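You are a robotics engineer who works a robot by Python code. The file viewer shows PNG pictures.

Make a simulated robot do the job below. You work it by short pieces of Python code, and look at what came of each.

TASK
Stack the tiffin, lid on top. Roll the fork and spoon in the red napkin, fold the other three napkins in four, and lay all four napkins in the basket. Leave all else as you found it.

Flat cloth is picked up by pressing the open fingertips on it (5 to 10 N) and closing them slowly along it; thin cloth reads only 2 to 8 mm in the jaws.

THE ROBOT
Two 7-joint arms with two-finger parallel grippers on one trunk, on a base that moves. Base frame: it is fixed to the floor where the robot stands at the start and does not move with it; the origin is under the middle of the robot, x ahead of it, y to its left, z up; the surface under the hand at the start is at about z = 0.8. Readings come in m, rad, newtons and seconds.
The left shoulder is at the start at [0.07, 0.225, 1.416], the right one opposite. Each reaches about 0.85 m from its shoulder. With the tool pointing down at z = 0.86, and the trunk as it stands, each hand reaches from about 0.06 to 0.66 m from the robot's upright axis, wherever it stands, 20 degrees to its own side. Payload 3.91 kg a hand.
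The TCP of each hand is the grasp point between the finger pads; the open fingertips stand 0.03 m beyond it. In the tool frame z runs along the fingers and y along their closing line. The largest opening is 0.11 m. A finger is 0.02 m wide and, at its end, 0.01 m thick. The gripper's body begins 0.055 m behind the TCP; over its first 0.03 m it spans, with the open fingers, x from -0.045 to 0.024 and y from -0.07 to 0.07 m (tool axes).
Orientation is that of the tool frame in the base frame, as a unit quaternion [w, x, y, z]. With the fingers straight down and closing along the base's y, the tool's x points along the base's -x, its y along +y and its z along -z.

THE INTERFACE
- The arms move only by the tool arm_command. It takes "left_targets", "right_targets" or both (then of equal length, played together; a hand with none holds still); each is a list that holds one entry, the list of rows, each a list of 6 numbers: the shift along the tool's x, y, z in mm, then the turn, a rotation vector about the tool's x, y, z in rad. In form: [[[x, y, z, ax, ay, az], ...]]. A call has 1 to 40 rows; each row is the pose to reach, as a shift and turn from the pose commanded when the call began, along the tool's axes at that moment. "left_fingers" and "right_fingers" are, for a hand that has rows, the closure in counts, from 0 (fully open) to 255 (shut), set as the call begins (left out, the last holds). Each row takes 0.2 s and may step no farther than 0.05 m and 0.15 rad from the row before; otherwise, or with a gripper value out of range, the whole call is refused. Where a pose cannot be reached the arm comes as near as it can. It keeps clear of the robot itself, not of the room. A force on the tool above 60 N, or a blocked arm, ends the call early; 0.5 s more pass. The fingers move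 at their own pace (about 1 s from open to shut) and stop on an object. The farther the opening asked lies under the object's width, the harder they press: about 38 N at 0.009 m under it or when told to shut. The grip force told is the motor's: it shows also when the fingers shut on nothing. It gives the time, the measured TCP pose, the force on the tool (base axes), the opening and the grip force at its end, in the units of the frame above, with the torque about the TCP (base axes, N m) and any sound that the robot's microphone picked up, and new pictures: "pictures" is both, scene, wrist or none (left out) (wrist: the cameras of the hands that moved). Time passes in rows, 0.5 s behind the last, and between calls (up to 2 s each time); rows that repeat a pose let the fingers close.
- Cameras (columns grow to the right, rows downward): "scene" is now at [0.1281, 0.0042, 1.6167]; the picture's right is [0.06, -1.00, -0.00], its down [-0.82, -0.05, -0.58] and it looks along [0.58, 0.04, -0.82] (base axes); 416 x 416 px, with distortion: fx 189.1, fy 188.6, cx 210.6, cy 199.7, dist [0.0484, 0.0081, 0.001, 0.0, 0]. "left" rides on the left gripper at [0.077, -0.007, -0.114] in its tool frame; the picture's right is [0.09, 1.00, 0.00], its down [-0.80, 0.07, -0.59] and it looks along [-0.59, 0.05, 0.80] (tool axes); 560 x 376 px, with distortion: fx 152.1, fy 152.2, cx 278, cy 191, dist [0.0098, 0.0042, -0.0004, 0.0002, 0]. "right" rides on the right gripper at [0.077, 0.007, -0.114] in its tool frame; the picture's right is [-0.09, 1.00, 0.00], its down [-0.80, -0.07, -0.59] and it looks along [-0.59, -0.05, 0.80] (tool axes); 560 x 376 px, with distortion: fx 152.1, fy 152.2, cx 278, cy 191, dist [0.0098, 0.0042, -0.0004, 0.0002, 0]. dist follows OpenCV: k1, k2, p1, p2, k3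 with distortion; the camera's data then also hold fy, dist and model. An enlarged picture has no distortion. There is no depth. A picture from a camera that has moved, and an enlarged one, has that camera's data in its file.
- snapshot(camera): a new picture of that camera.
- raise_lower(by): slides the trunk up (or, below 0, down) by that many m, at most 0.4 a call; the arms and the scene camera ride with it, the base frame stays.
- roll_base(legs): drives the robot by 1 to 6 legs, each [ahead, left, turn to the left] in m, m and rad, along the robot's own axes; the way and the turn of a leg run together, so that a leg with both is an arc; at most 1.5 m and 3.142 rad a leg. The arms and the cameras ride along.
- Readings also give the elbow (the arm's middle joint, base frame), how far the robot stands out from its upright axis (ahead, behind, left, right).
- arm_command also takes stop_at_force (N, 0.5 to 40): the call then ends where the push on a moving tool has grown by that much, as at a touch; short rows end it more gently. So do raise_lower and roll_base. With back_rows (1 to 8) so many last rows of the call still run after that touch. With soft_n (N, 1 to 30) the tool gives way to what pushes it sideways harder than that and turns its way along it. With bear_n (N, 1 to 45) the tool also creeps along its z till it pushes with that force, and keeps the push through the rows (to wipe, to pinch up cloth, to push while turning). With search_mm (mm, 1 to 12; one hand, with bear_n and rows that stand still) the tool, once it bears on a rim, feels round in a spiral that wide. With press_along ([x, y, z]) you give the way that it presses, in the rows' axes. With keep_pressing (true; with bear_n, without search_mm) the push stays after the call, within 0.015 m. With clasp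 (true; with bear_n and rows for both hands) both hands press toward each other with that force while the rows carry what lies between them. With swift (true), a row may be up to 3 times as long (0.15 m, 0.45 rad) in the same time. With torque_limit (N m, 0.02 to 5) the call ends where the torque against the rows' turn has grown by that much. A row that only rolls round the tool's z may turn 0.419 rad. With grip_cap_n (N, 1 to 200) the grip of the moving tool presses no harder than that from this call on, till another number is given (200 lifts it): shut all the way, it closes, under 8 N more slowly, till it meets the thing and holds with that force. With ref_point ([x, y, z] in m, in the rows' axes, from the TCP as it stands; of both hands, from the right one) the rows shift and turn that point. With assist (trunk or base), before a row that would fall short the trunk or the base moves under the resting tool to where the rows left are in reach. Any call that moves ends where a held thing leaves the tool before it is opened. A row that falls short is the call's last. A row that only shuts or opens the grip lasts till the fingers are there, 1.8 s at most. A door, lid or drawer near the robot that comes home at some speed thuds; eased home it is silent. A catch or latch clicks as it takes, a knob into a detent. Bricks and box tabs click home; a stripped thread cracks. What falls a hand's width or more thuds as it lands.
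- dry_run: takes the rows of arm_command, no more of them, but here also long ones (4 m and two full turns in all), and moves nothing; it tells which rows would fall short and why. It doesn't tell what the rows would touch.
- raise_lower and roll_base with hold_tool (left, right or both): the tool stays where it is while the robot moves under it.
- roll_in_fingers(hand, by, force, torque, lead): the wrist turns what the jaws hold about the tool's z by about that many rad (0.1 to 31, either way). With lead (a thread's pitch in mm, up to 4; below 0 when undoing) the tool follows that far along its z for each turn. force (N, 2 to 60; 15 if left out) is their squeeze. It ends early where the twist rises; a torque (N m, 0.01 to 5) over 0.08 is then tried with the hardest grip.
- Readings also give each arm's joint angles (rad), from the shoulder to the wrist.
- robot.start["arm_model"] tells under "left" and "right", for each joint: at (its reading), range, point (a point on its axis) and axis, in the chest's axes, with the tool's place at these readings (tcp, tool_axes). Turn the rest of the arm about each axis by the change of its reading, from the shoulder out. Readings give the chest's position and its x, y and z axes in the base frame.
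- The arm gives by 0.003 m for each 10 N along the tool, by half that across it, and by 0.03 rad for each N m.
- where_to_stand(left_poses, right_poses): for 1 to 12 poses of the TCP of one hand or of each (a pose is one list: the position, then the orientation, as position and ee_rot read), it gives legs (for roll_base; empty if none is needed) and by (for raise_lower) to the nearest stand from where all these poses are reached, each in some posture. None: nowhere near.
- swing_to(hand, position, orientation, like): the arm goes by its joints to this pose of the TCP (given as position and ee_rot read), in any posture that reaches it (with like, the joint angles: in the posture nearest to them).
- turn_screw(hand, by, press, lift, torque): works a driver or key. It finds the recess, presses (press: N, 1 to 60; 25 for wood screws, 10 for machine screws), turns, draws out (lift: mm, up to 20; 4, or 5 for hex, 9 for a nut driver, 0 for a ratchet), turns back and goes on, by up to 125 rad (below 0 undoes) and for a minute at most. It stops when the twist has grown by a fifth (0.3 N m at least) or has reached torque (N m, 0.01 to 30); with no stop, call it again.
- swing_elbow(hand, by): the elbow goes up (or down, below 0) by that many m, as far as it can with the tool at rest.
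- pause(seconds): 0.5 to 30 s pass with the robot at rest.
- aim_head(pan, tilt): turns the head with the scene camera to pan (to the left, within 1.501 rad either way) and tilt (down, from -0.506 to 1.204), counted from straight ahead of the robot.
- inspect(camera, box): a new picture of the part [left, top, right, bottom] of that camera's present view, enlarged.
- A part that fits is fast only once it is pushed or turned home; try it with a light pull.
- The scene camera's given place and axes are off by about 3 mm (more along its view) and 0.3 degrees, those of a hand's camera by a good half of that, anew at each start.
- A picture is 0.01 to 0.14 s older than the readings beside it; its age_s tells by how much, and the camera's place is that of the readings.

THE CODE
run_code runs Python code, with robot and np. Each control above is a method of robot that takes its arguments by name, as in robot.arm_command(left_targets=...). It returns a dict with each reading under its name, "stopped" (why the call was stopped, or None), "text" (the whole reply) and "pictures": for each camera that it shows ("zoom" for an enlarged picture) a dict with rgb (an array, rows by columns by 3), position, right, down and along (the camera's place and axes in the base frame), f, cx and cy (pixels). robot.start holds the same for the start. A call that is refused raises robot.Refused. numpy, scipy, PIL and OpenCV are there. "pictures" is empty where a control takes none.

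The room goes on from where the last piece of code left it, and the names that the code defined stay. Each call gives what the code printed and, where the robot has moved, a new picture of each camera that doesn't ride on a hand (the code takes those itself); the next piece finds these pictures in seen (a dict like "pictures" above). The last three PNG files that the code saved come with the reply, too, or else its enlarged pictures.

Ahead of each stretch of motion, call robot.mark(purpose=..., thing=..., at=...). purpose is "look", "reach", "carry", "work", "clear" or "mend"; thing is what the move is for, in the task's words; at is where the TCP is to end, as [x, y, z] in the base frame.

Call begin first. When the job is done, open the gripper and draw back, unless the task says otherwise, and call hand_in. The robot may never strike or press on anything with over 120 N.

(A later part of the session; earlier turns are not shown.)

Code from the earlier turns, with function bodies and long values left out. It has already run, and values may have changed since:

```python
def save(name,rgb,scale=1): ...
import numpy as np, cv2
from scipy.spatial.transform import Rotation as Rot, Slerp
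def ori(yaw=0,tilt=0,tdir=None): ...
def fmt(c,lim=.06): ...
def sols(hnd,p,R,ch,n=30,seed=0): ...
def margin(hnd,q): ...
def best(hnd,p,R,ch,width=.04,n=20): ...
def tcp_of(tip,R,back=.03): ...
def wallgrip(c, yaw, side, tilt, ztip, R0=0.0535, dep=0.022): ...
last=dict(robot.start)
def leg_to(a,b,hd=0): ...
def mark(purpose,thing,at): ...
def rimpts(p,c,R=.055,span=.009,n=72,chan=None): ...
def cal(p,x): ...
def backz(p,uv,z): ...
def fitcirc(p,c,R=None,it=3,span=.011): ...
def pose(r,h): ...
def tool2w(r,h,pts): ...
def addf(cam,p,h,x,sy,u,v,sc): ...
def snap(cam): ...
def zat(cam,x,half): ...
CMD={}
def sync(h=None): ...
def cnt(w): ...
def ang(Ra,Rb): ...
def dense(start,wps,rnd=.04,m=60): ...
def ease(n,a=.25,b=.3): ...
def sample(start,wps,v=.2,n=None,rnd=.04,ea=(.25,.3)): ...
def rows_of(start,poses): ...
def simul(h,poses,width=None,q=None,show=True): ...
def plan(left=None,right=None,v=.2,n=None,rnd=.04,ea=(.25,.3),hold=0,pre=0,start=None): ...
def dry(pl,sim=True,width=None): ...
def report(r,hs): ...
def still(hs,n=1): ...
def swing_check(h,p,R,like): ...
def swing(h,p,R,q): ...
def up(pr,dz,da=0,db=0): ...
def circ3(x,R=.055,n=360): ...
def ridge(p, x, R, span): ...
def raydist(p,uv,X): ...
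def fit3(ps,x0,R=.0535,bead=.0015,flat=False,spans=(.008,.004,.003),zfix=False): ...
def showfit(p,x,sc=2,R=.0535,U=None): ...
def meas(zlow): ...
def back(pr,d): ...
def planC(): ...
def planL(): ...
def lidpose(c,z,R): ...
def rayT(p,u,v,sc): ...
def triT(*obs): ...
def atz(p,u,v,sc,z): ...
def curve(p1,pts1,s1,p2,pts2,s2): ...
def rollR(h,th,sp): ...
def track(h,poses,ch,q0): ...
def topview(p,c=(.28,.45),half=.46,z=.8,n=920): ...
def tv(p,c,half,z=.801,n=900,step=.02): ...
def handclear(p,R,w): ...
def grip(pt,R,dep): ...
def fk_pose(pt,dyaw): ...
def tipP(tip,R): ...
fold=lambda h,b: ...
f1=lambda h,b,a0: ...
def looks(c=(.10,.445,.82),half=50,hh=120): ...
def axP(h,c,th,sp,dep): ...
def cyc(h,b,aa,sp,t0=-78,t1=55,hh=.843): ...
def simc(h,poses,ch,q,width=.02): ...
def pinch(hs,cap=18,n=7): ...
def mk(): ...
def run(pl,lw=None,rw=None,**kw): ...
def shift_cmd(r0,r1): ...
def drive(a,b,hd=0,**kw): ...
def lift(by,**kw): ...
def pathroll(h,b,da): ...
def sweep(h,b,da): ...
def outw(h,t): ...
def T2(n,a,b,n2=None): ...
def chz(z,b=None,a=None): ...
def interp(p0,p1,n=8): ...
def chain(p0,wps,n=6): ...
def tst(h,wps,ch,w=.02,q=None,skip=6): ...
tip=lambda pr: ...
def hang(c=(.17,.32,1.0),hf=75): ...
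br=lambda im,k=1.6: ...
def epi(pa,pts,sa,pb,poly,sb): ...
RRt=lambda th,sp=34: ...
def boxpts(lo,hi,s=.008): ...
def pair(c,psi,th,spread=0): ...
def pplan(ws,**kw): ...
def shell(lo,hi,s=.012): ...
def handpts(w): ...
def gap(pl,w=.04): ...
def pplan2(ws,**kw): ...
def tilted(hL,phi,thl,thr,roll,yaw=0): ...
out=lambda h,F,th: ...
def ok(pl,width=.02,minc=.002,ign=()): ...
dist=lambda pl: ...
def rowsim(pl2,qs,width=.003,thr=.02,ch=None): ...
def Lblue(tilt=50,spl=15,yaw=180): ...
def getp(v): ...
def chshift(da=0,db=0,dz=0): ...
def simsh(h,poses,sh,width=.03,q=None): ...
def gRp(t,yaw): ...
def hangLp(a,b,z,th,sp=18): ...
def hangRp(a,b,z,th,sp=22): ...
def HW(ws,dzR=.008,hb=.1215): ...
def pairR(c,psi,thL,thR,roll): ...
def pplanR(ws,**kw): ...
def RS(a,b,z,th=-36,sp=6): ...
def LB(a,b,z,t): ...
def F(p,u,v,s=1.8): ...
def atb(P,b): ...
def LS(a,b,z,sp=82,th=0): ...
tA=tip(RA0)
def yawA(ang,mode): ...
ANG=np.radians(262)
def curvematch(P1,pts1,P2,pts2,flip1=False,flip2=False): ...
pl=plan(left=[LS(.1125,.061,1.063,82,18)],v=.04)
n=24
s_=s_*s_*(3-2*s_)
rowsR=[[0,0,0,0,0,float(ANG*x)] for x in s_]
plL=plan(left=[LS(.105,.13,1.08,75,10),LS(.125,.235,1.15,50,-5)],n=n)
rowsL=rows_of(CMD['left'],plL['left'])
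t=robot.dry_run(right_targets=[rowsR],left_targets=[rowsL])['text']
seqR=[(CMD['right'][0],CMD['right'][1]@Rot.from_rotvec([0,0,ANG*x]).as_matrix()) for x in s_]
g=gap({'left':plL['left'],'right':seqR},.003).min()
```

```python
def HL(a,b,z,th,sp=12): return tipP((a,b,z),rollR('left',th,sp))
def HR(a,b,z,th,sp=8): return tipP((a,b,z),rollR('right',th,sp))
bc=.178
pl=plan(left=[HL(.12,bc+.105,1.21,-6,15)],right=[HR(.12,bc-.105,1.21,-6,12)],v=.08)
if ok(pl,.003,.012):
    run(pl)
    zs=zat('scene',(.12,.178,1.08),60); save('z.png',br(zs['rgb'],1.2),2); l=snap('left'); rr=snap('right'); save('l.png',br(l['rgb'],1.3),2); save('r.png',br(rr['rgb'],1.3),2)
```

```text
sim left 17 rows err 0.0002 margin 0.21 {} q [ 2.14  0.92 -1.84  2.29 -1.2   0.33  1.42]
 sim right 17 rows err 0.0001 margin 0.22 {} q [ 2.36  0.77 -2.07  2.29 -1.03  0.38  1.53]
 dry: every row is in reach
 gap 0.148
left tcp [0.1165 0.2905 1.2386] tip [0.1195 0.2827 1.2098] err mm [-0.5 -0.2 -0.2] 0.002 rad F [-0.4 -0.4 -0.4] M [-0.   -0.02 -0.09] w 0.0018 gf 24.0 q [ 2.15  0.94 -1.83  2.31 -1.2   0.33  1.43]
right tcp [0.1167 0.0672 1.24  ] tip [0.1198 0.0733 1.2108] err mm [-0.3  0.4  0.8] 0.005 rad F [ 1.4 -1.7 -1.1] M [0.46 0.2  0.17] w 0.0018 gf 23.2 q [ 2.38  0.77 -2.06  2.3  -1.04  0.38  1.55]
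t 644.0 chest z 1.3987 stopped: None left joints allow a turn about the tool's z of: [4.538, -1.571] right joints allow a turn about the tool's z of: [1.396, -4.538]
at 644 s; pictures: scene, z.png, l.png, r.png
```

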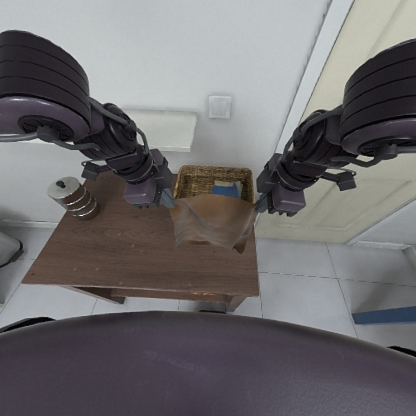

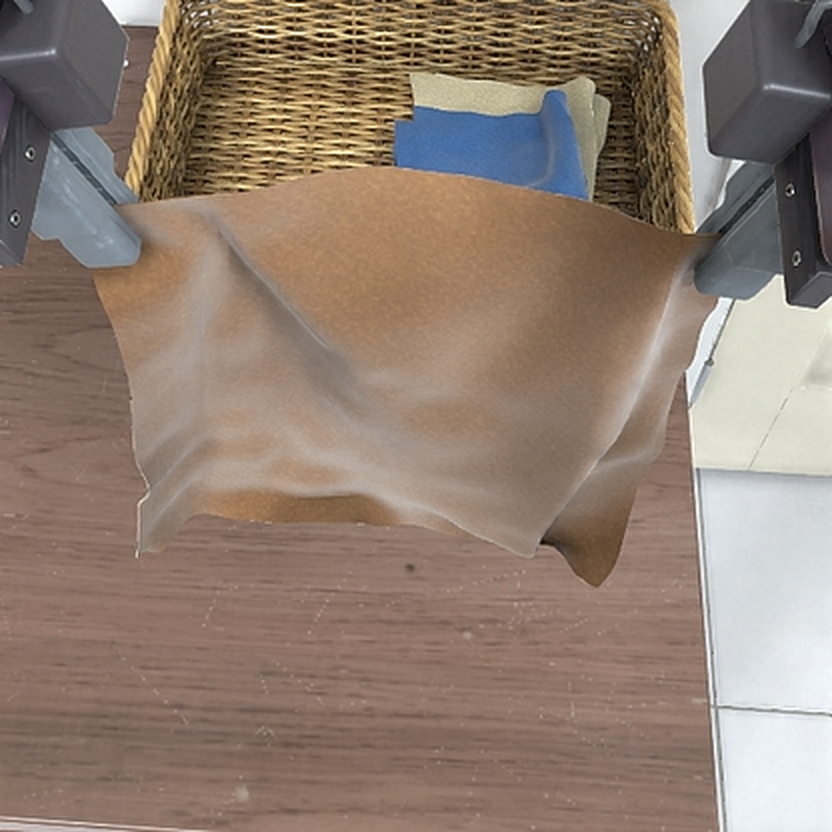

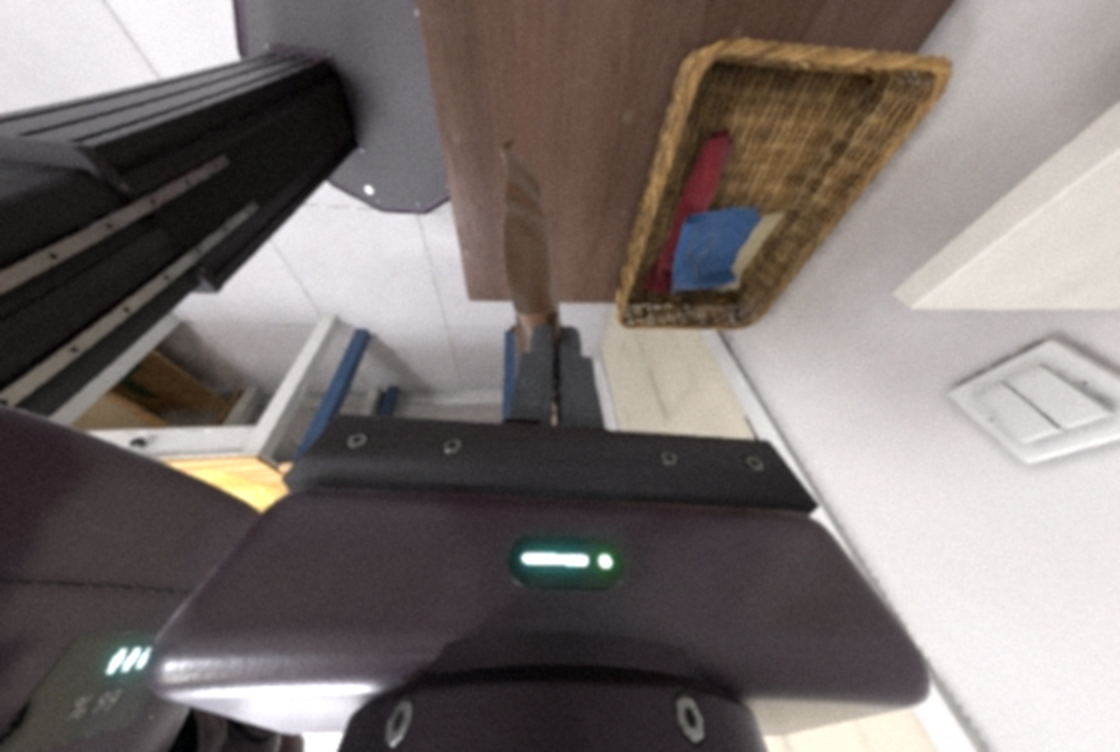

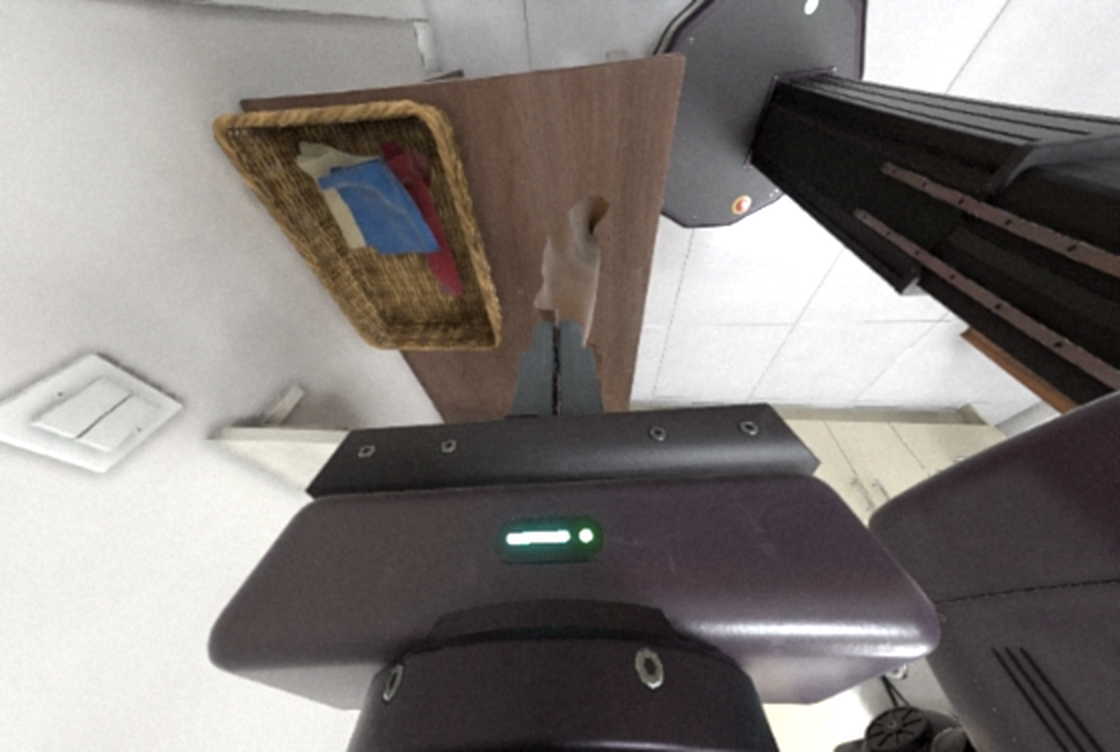

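```python
pl=plan(left=[HL(.10,bc+.118,1.20,0,12)],right=[HR(.10,bc-.118,1.20,0,8)],v=.05)
if ok(pl,.003,.012):
    run(pl); lift(-.095)
    zs=zat('scene',(.10,.178,.97),55); save('z.png',br(zs['rgb'],1.2),2); zl=zat('left',(.1,.28,.9),50); zr=zat('right',(.1,.07,.9),50); save('l.png',br(zl['rgb'],1.3),1.8); save('r.png',br(zr['rgb'],1.3),1.8)
```

```text
sim left 6 rows err 0.0001 margin 0.21 {} q [ 2.14  0.91 -1.86  2.28 -1.26  0.41  1.42]
 sim right 6 rows err 0.0001 margin 0.23 {} q [ 2.36  0.73 -2.09  2.27 -1.08  0.47  1.54]
 dry: every row is in reach
 gap 0.162
left tcp [0.0997 0.3025 1.2294] tip [0.0998 0.2962 1.2001] err mm [-0.3  0.3  0.1] 0.005 rad F [ 1.6 -0.7 -1.4] M [0.03 0.09 0.01] w 0.0018 gf 24.6 q [ 2.14  0.93 -1.84  2.3  -1.26  0.41  1.43]
right tcp [0.1004 0.0561 1.2301] tip [0.1004 0.0602 1.2004] err mm [0.4 0.2 0.4] 0.004 rad F [ 1.3 -0.8  0. ] M [0.31 0.29 0.13] w 0.0018 gf 22.9 q [ 2.36  0.73 -2.07  2.29 -1.09  0.47  1.55]
t 645.9 chest z 1.3987 stopped: None left joints allow a turn about the tool's z of: [4.538, -1.571] right joints allow a turn about the tool's z of: [1.396, -4.712]
left tcp [0.0991 0.3027 1.1352] tip [0.0991 0.2964 1.1059] err mm [-0.3  0.3  0.1] 0.005 rad F [ 0.1 -0.2 -1.6] M [-0.13  0.07  0.1 ] w 0.0018 gf 24.3 q [ 2.16  0.92 -1.87  2.3  -1.25  0.41  1.43]
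right tcp [0.0992 0.0565 1.1359] tip [0.0992 0.0607 1.1062] err mm [0.4 0.2 0.4] 0.004 rad F [ 0.9 -1.   0. ] M [0.26 0.19 0.13] w 0.0018 gf 23.2 q [ 2.37  0.73 -2.08  2.29 -1.08  0.47  1.56]
t 647.8 chest z 1.3048 stopped: None
at 648 s; pictures: scene, z.png, l.png, r.png
```

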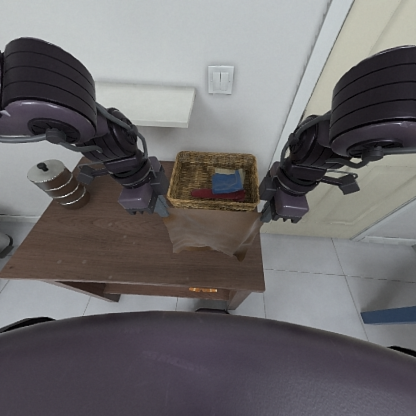

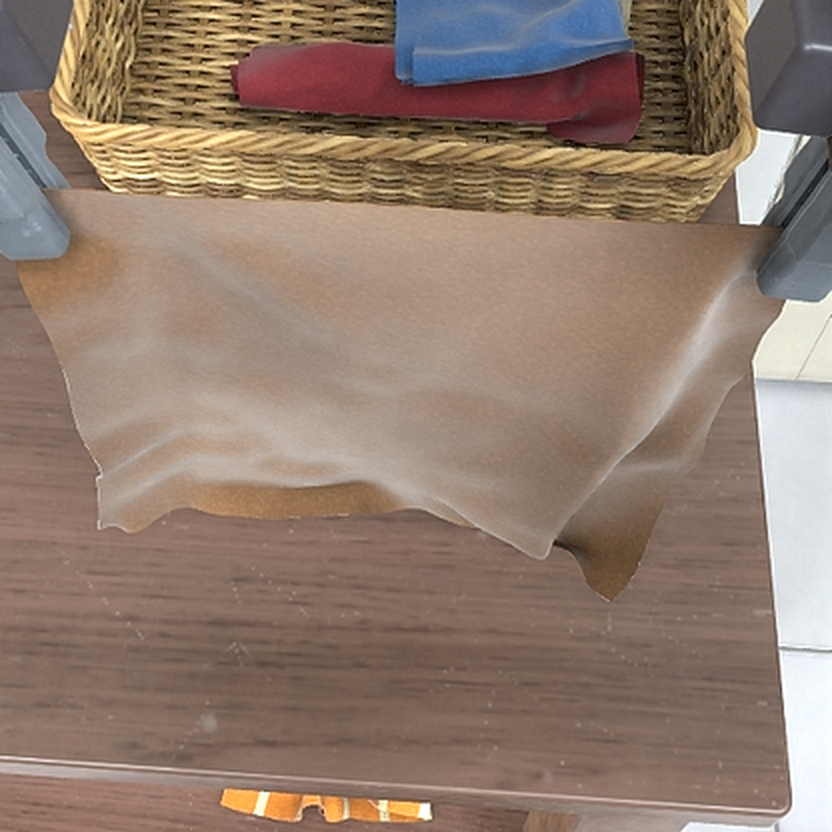

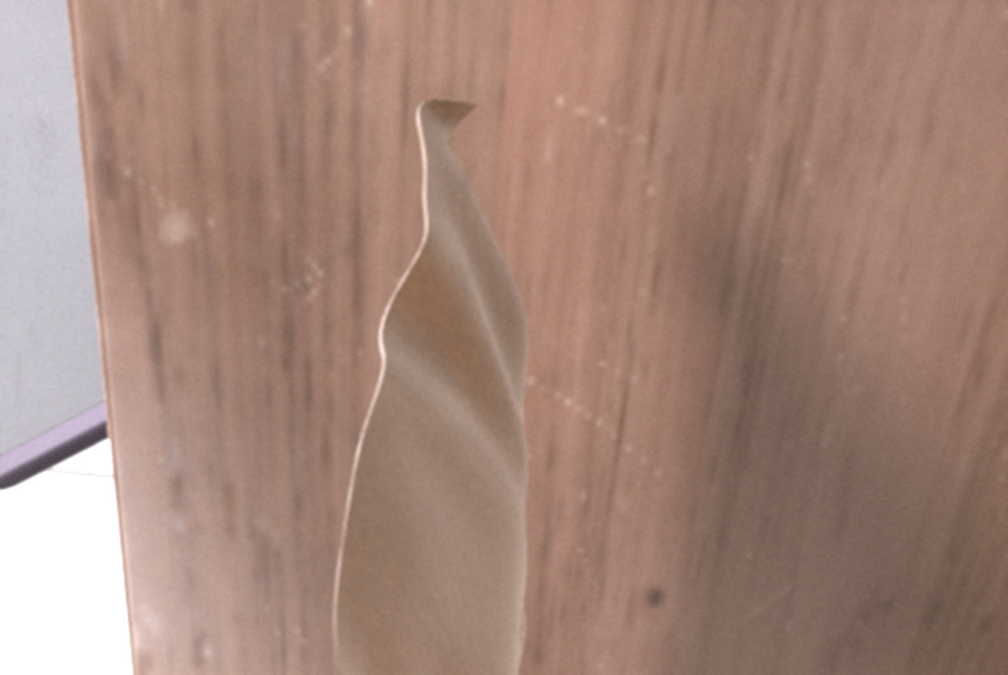

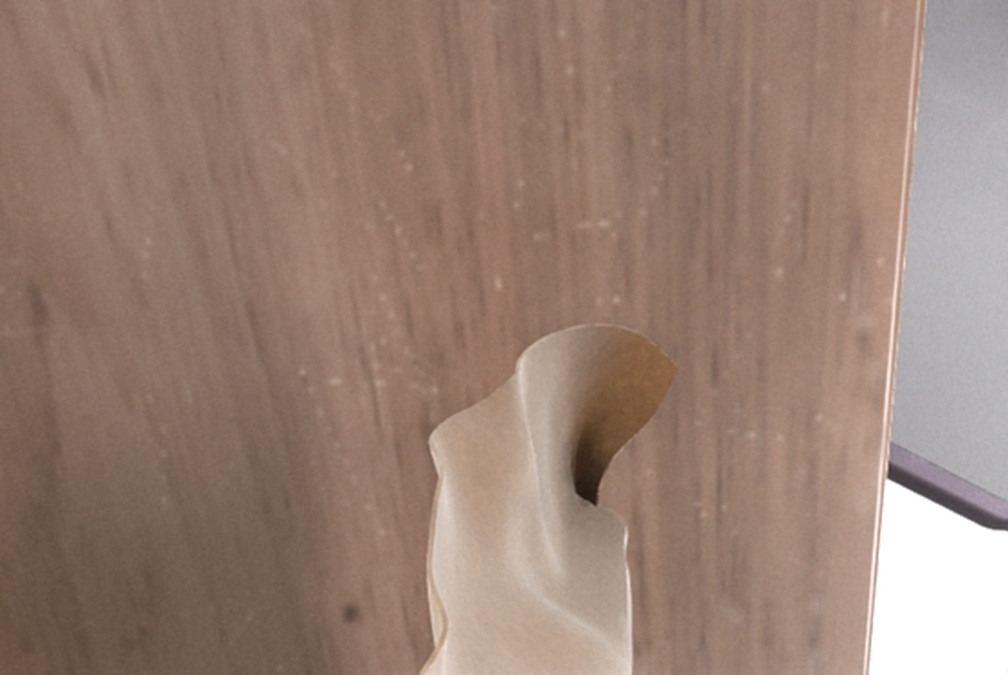

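```python
print('Lbend',triT((zs,99,528,2),(zl,420,107,1.8)))
print('Ltip',[atz(zl,476,104,1.8,zz) for zz in (.85,.86,.87)])
print('R',triT((zs,610,601,2),(zr,676,366,1.8)))
print('knot',triT((zs,555,541,2),(zr,598,505,1.8)), triT((zs,545,558,2),(zr,626,530,1.8)))
print([atz(zs,300,517,2,zz) for zz in (.85,.86,.87)])
```

```text
Lbend (array([0.0821, 0.3123, 0.8767]), [0.0, 0.0])
Ltip [array([0.093 , 0.3071, 0.85  ]), array([0.093 , 0.3096, 0.86  ]), array([0.093 , 0.3121, 0.87  ])]
R (array([0.0632, 0.0866, 0.8782]), [0.0009, 0.0009])
knot (array([0.0829, 0.1111, 0.8911]), [0.0015, 0.0015]) (array([0.0758, 0.1162, 0.8922]), [0.0003, 0.0003])
[array([0.1025, 0.226 , 0.85  ]), array([0.0989, 0.2252, 0.86  ]), array([0.0953, 0.2244, 0.87  ])]
at 648 s; pictures: none, as the robot has not moved
```

```python
hb=.116; bc=.175
ws=[(.058,1.056,5),(.10,1.029,3),(.175,.977,-4),(.245,.923,-8)]
pl=plan(left=[HL(a,bc+hb,z,th,12) for a,z,th in ws],right=[HR(a,bc-hb,z-.003,th,10) for a,z,th in ws],v=.07,rnd=.015); print(len(pl['left']))
if ok(pl,.003,.008):
    run(pl)
    zs=zat('scene',(.16,.178,.84),50); save('z.png',zs['rgb'],2)
    save('t.png',tv(zs,(.15,.178),.17),1); zr=zat('right',(.12,.09,.81),60); save('r.png',br(zr['rgb'],1.3),1.8)
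```

```text
27
 sim left 27 rows err 0.0002 margin 0.16 {'basket': 0.036} q [ 1.73  0.64 -2.11  1.73 -0.86  0.04  1.06]
 sim right 27 rows err 0.0002 margin 0.16 {'basket': 0.034} q [ 1.86  0.5  -2.32  1.74 -0.72  0.1   1.2 ]
 dry: every row is in reach
 gap 0.174
left tcp [0.2403 0.2966 0.9512] tip [0.2443 0.2904 0.9221] err mm [-0.6 -0.7 -0.9] 0.003 rad F [-0.8  0.4  0.7] M [-0.16  0.04  0.1 ] w 0.0018 gf 24.2 q [ 1.73  0.66 -2.1   1.76 -0.87  0.02  1.07]
right tcp [0.2416 0.0531 0.9485] tip [0.2455 0.0584 0.9192] err mm [ 0.7 -0.7 -0.8] 0.007 rad F [ 0.4 -0.2  0. ] M [-0.01  0.25  0.15] w 0.0018 gf 22.8 q [ 1.79  0.56 -2.2   1.74 -0.82  0.05  1.15]
t 653.9 chest z 1.3044 stopped: None left joints allow a turn about the tool's z of: [4.189, -2.094] right joints allow a turn about the tool's z of: [2.094, -4.363]
at 654 s; pictures: scene, z.png, t.png, r.png
```

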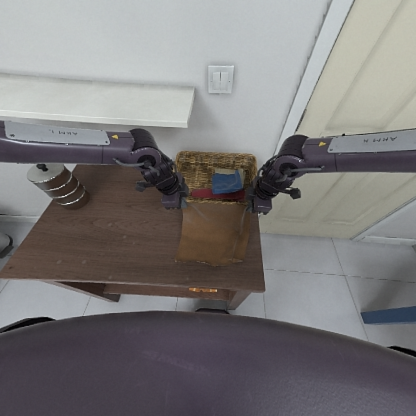

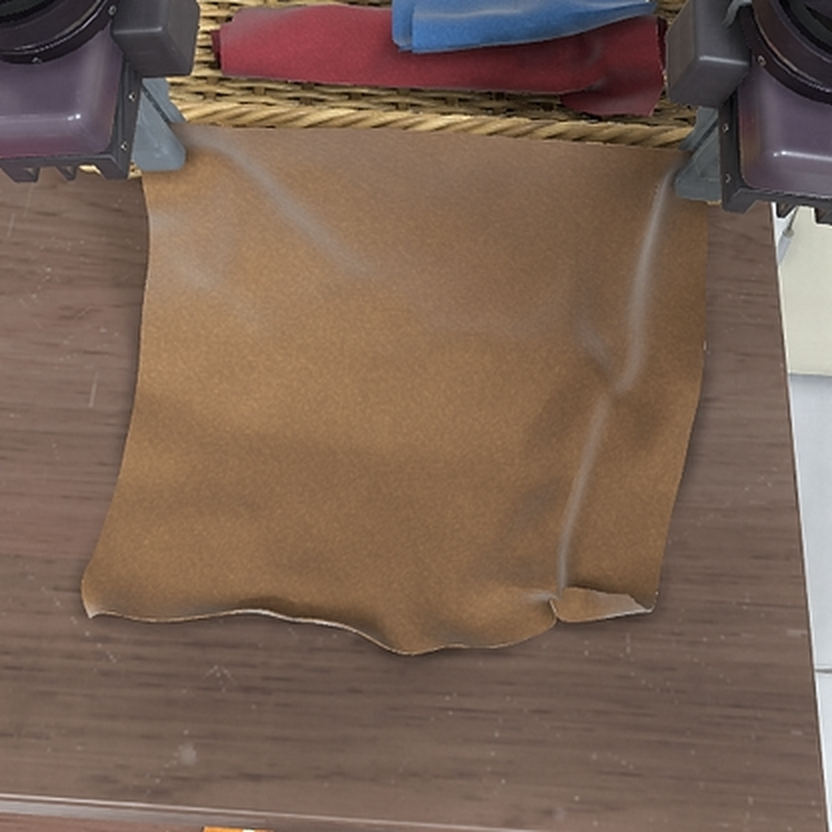

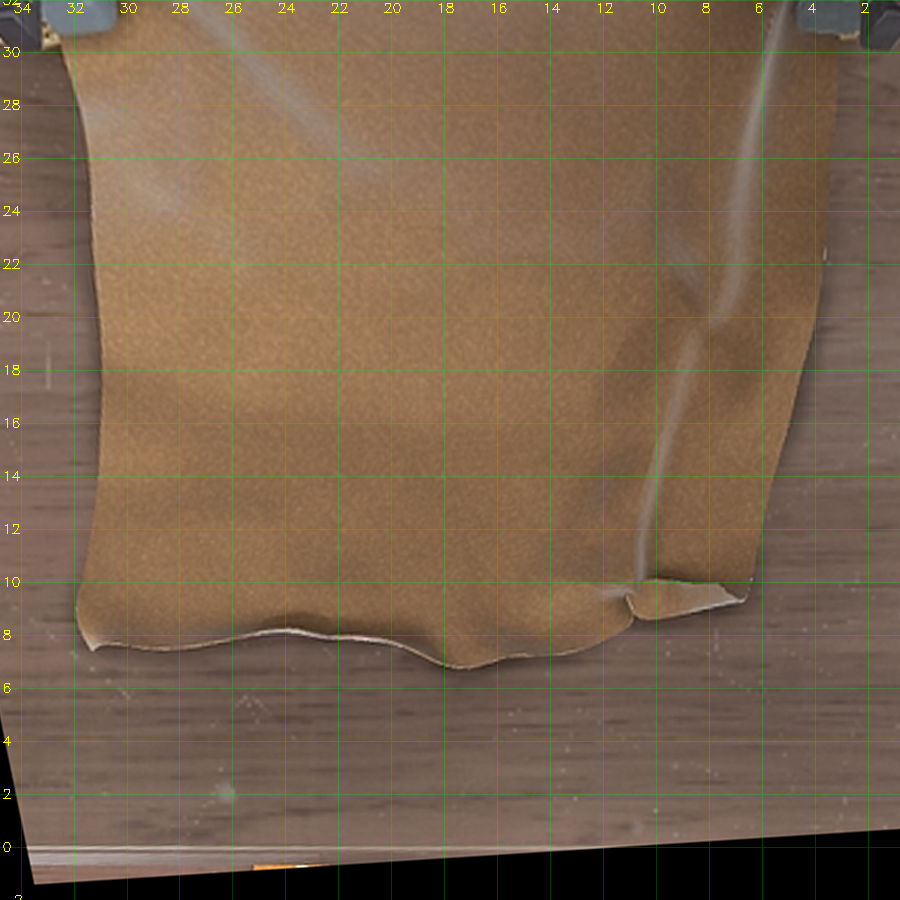

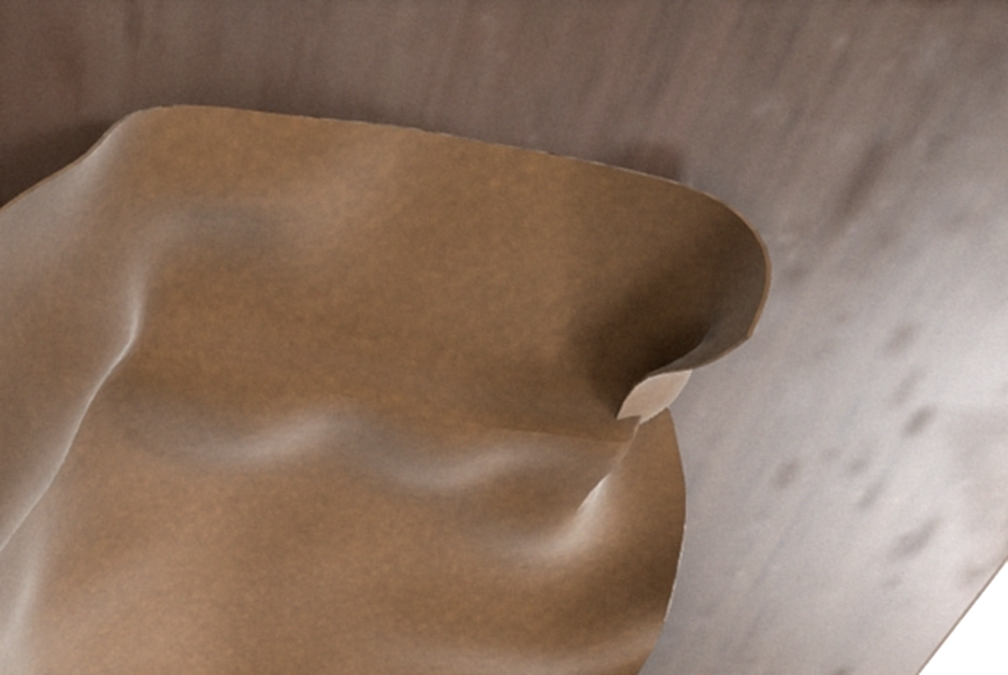

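```python
bc=.178
ws=[(.226,.917,-12),(.190,.892,-20),(.146,.855,-28),(.112,.829,-33),(.088,.819,-36)]
pl=plan(left=[HL(a,bc+hb,z,th,12) for a,z,th in ws],right=[HR(a,bc-hb,z,th,10) for a,z,th in ws],v=.06,rnd=.015); print(len(pl['left']))
if ok(pl,.016,.002):
    run(pl)
    zs=zat('scene',(.14,.178,.81),45); save('z.png',zs['rgb'],2)
    zl=zat('left',(.10,.29,.81),70); zr=zat('right',(.10,.07,.81),70); save('l.png',br(zl['rgb'],1.4),1.8); save('r.png',br(zr['rgb'],1.4),1.8)
```

```text
23
 sim left 23 rows err 0.0002 margin 0.03 {'table': 0.008, 'basket': 0.034} q [ 1.26  0.81 -2.54  2.15  0.45 -0.94  0.2 ]
 sim right 23 rows err 0.0001 margin 0.03 {'table': 0.008, 'basket': 0.031} q [ 1.29  0.7  -2.54  2.14  0.36 -1.05  0.35]
 dry: every row is in reach
 gap 0.174
left tcp [0.0705 0.2999 0.8424] tip [0.0876 0.2936 0.8186] err mm [-0.2 -0.4 -0.3] 0.006 rad F [-0.8  0.1 -1. ] M [-0.04 -0.12  0.  ] w 0.0018 gf 24.0 q [ 1.    0.96 -2.24  2.15  0.44 -0.9  -0.03]
right tcp [0.071  0.0561 0.8423] tip [0.0884 0.0611 0.8183] err mm [ 0.4 -0.7 -0.6] 0.006 rad F [2.4 0.4 0.3] M [ 0.18  0.34 -0.04] w 0.0018 gf 22.4 q [ 1.14  0.81 -2.39  2.14  0.42 -1.03  0.15]
t 659.3 chest z 1.3048 stopped: None left joints allow a turn about the tool's z of: [3.142, -4.538] right joints allow a turn about the tool's z of: [4.712, -3.316]
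at 659 s; pictures: scene, z.png, l.png, r.png
```

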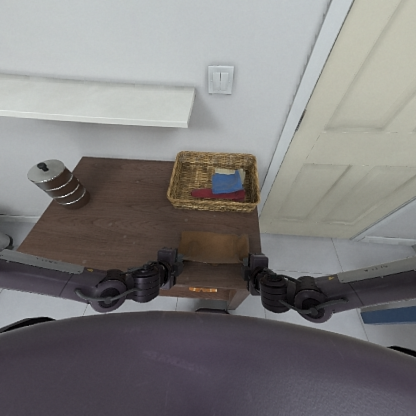

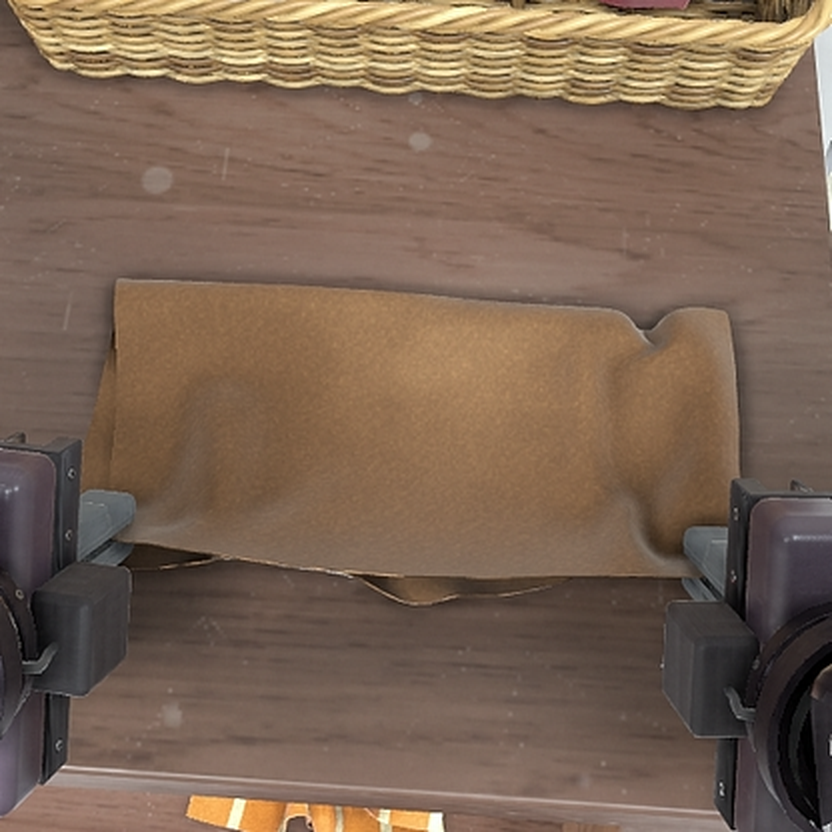

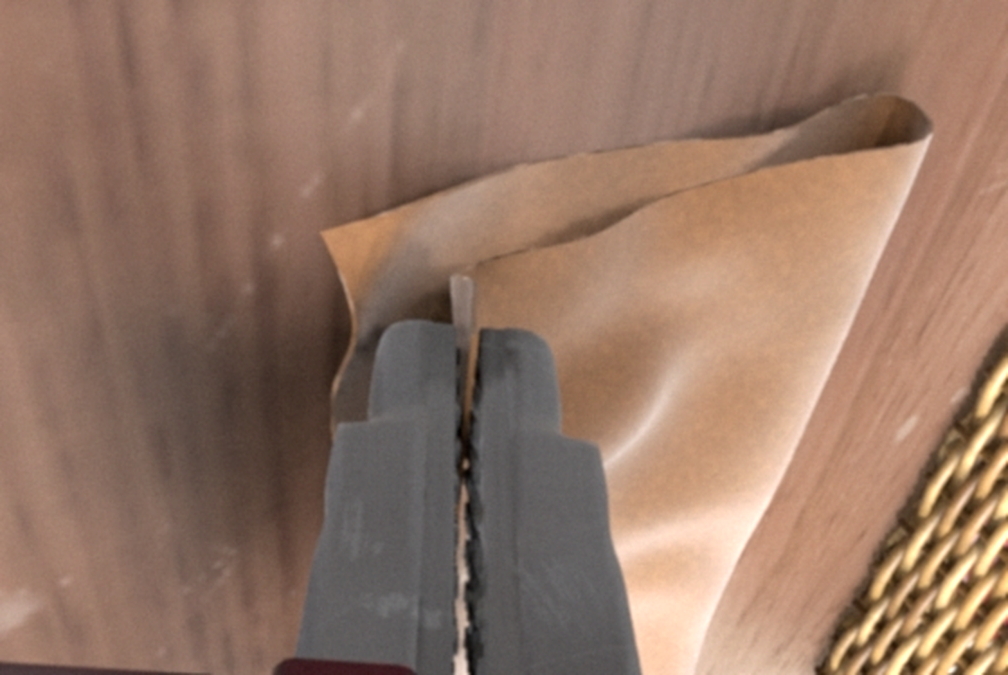

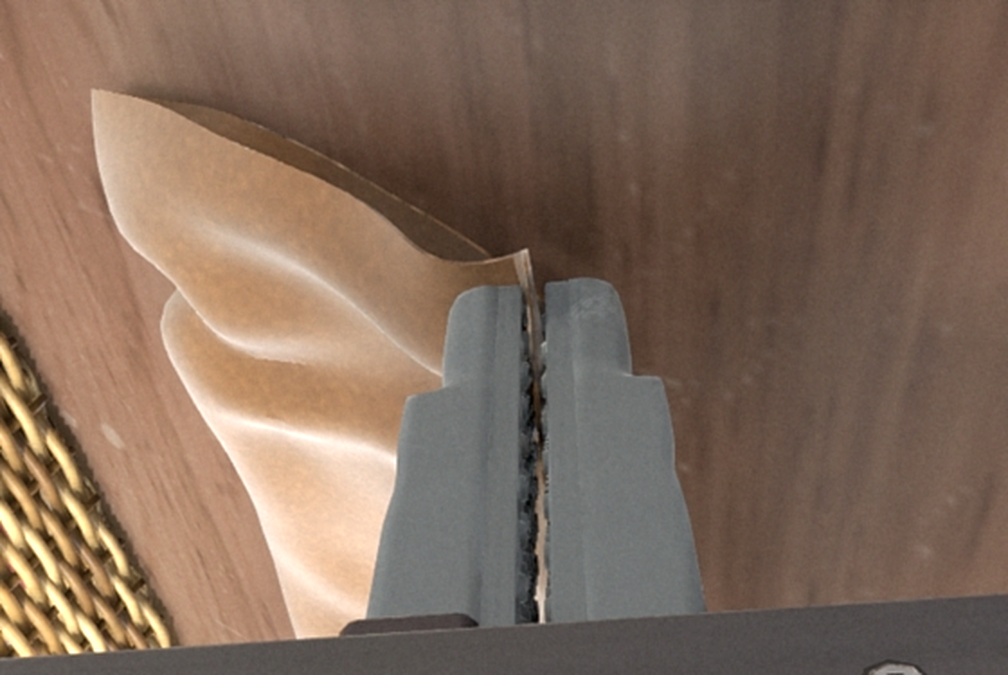

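```python
bc=.189
pl=plan(left=[HL(.086,bc+hb,.818,-36,12)],right=[HR(.087,bc-hb,.8185,-36,10)],n=3)
if ok(pl,.016,.002):
    run(pl)
    run(still(['left','right'],4),lw=.016,rw=.016)
    zs=zat('scene',(.14,.178,.81),45); save('z.png',zs['rgb'],2)
    zl=zat('left',(.10,.29,.81),70); zr=zat('right',(.10,.07,.81),70); save('l.png',br(zl['rgb'],1.4),1.8); save('r.png',br(zr['rgb'],1.4),1.8)
```

```text
sim left 3 rows err 0.0001 margin 0.31 {'table': 0.006} q [ 1.    0.99 -2.25  2.15  0.44 -0.87 -0.03]
 sim right 3 rows err 0.0001 margin 0.20 {'table': 0.007} q [ 1.12  0.78 -2.35  2.12  0.37 -1.05  0.18]
 dry: every row is in reach
 gap 0.174
left tcp [0.068  0.3106 0.8418] tip [0.0851 0.3044 0.818 ] err mm [-0.8 -0.6  0.1] 0.006 rad F [-0.5 -1.4 -1.1] M [ 0.01 -0.21  0.16] w 0.0018 gf 23.8 q [ 0.93  1.02 -2.19  2.15  0.45 -0.87 -0.08]
right tcp [0.0702 0.0668 0.8419] tip [0.0876 0.0718 0.8179] err mm [ 0.6 -1.  -0.5] 0.006 rad F [ 1.5 -0.2  0.4] M [0.11 0.24 0.01] w 0.0018 gf 23.1 q [ 1.05  0.82 -2.29  2.13  0.42 -1.04  0.08]
t 660.4 chest z 1.3047 stopped: None left joints allow a turn about the tool's z of: [3.142, -4.538] right joints allow a turn about the tool's z of: [4.712, -3.491]
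left tcp [0.0682 0.3107 0.8417] tip [0.0853 0.3045 0.8179] err mm [-0.6 -0.5 -0. ] 0.006 rad F [-1.4 -1.7 -1.2] M [ 0.16 -0.32  0.26] w 0.0158 gf 0.0 q [ 0.94  1.02 -2.19  2.15  0.44 -0.87 -0.08]
right tcp [0.0701 0.0674 0.8419] tip [0.0876 0.0725 0.8181] err mm [ 0.2  0.2 -0.2] 0.007 rad F [1.1 0.  0.4] M [ 0.07  0.19 -0.08] w 0.0158 gf 0.1 q [ 1.05  0.81 -2.3   2.13  0.45 -1.05  0.06]
t 661.7 chest z 1.3047 stopped: None left joints allow a turn about the tool's z of: [3.142, -4.538] right joints allow a turn about the tool's z of: [4.712, -3.491]
at 662 s; pictures: scene, z.png, l.png, r.png
```

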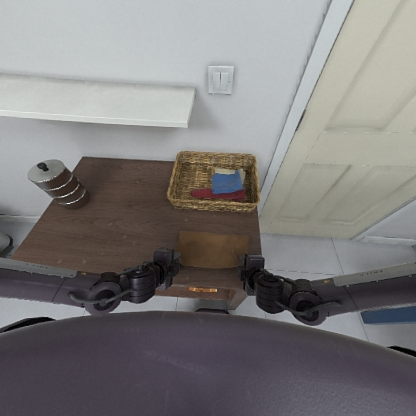

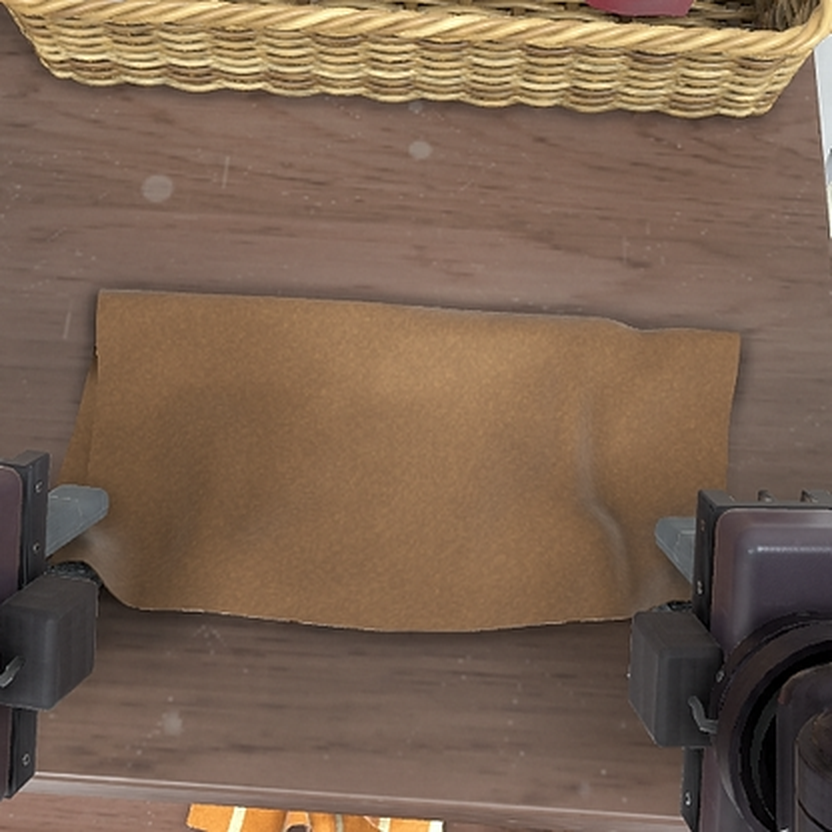

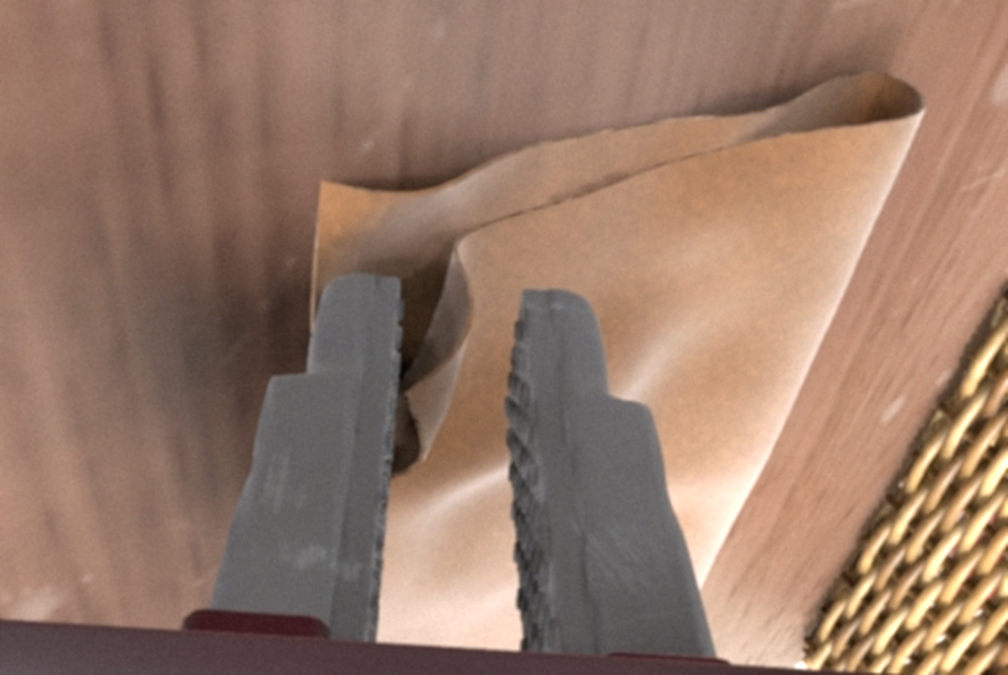

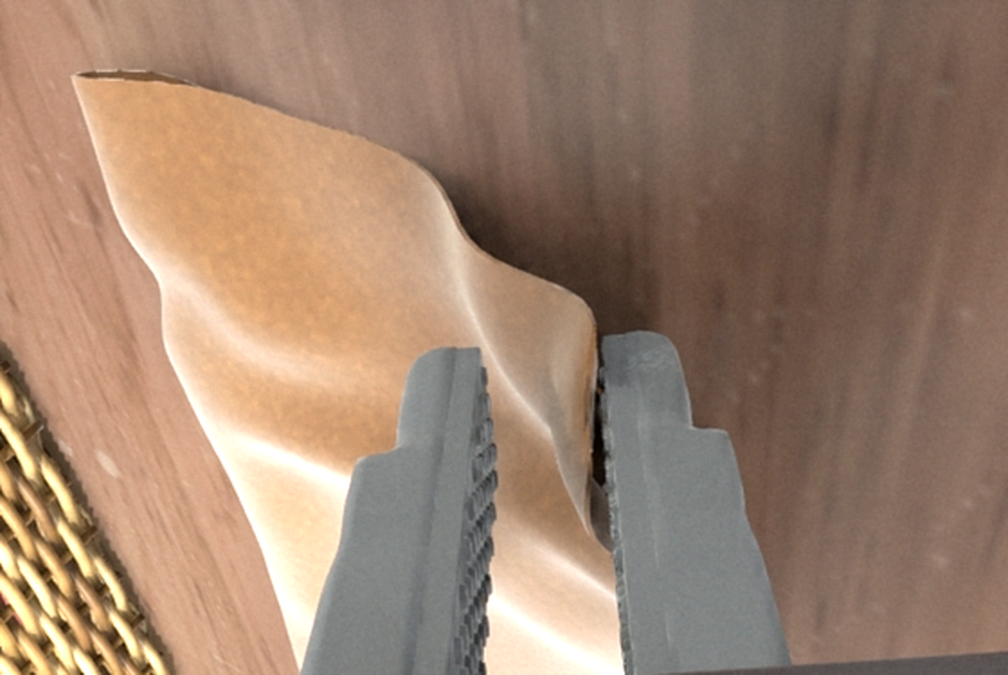

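```python
nR=tipP((.100,.183,.8075),ori(180,25,0)); fL=tipP((.178,.181,.8045),ori(180,10,180))
cL,cR=CMD['left'],CMD['right']
w1L=tipP(tip(cL)+[-.022,.008,.010],cL[1]); w1R=tipP(tip(cR)+[-.022,-.008,.010],cR[1])
w2L=tipP((.075,.305,.875),rollR('left',-14,10)); w2R=tipP((.07,.07,.87),rollR('right',-18,10))
w3L=tipP((.15,.245,.88),ori(225,10,230)); w3R=tipP((.08,.11,.87),ori(135,20,30))
w4L=tipP((.176,.19,.85),ori(186,10,183)); w4R=tipP((.095,.172,.85),ori(174,25,3))
pl=plan(left=[w1L,w2L,w3L,w4L,up(fL,.022)],right=[w1R,w2R,w3R,w4R,up(nR,.022)],n=36,rnd=.02)
ok(pl,.04,.002)
P0={'left':(tip(fL),fL[1]),'right':(tip(nR),nR[1])}; C0=(P0['left'][0]+P0['right'][0])/2
d=P0['left'][0]-P0['right'][0]; PS0=np.degrees(np.arctan2(d[1],d[0])); print(PS0)
e=lambda p:{h:p[h][-1] for h in p}
pl0=plan(left=[fL],right=[nR],v=.05,start=e(pl))
pl1=pplan([(C0+[0,0,.05],PS0,0),(C0+[0,0,.13],PS0+3,0),((.18,.215,1.02),45,0),((.24,.255,1.05),90,-5)],v=.14,start=e(pl0))
q0={h:np.array(last[h+'_joint angles']) for h in CMD}
rowsim({h:pl[h]+pl0[h]+pl1[h] for h in pl},q0,.003,.05)
ws2=[((.31,.258,1.035),90,-38,-36),((.39,.26,.99),90,-58,-55),((.49,.262,.962),90,-65,-62),((.552,.262,.945),90,-65,-62),((.492,.262,.902),90,-50,-48),((.429,.262,.83),90,-28,-28)]
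pl2=pplan2(ws2,v=.14,start=e(pl1))
rowsim({h:pl[h]+pl0[h]+pl1[h]+pl2[h] for h in pl},q0,.003,.05)
```

```text
sim left 36 rows err 0.0002 margin 0.21 {'table': 0.002, 'basket': 0.052} q [ 1.37  0.1  -1.94  1.2  -1.22  0.11 -0.45]
 sim right 36 rows err 0.0002 margin 0.10 {'table': 0.003} q [ 1.14  0.17 -1.88  1.79 -1.32 -0.93  0.07]
 dry: every row is in reach
 gap 0.025
-1.4688007143858262
  left {'table': (0.003, 38), 'basket': (0.031, 38)} minq4 1.13 margin 0.03 [ 1.65  0.71 -1.57  1.74 -1.41  0.08  1.06]
  right {'table': (0.004, 38)} minq4 1.65 margin 0.03 [ 1.75  0.43 -1.77  1.65 -0.99  0.22 -1.88]
  gap 0.018
  left {'table': (0.003, 38), 'basket': (0.014, 100)} minq4 0.94 margin 0.03 [ 1.25  0.38 -1.79  0.94 -0.61 -0.15  0.51]
  right {'table': (0.004, 38), 'basket': (0.015, 100)} minq4 0.55 margin 0.03 [ 1.27 -0.02 -2.07  0.63 -0.38  0.16 -2.38]
  gap 0.018
at 662 s; pictures: scene
```

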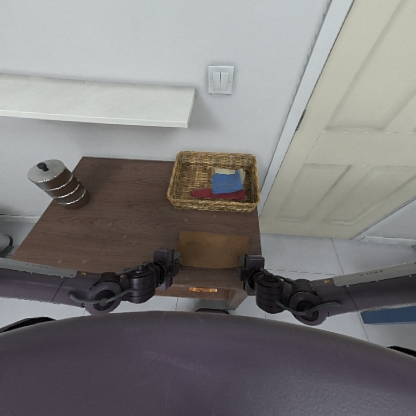

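```python
mark('mend','brown napkin',(.09,.183,.85))
if ok(pl,.016,.004):
    run(pl)
    rr=snap('right'); l=snap('left'); save('r.png',rr['rgb'],2); save('t.png',br(tv(rr,(.14,.18),.16,.805),1.3),1); save('l.png',l['rgb'],2)
```

```text
sim left 36 rows err 0.0002 margin 0.21 {'table': 0.009, 'basket': 0.052} q [ 1.37  0.1  -1.94  1.2  -1.22  0.11 -0.45]
 sim right 36 rows err 0.0002 margin 0.10 {'table': 0.01} q [ 1.14  0.17 -1.88  1.79 -1.32 -0.93  0.07]
 dry: every row is in reach
 gap 0.025
left tcp [0.1838 0.1809 0.8565] tip [0.1787 0.181  0.8269] err mm [ 0.6 -0.1  0.5] 0.003 rad F [-0.6  0.1  0.5] M [-0.06 -0.14  0.07] w 0.0158 gf 0.1 q [ 1.41  0.09 -2.    1.25 -1.17  0.14 -0.39]
right tcp [0.0868 0.1825 0.8565] tip [0.0995 0.1827 0.8293] err mm [-0.5 -0.5 -0.2] 0.006 rad F [ 1.8 -0.1  1.1] M [0.13 0.36 0.09] w 0.0158 gf 0.1 q [ 1.26  0.1  -2.01  1.82 -1.26 -0.85  0.18]
t 669.8 chest z 1.305 stopped: None left joints allow a turn about the tool's z of: [2.967, -3.491] right joints allow a turn about the tool's z of: [6.283, -2.618]
at 670 s; pictures: scene, r.png, t.png, l.png
```

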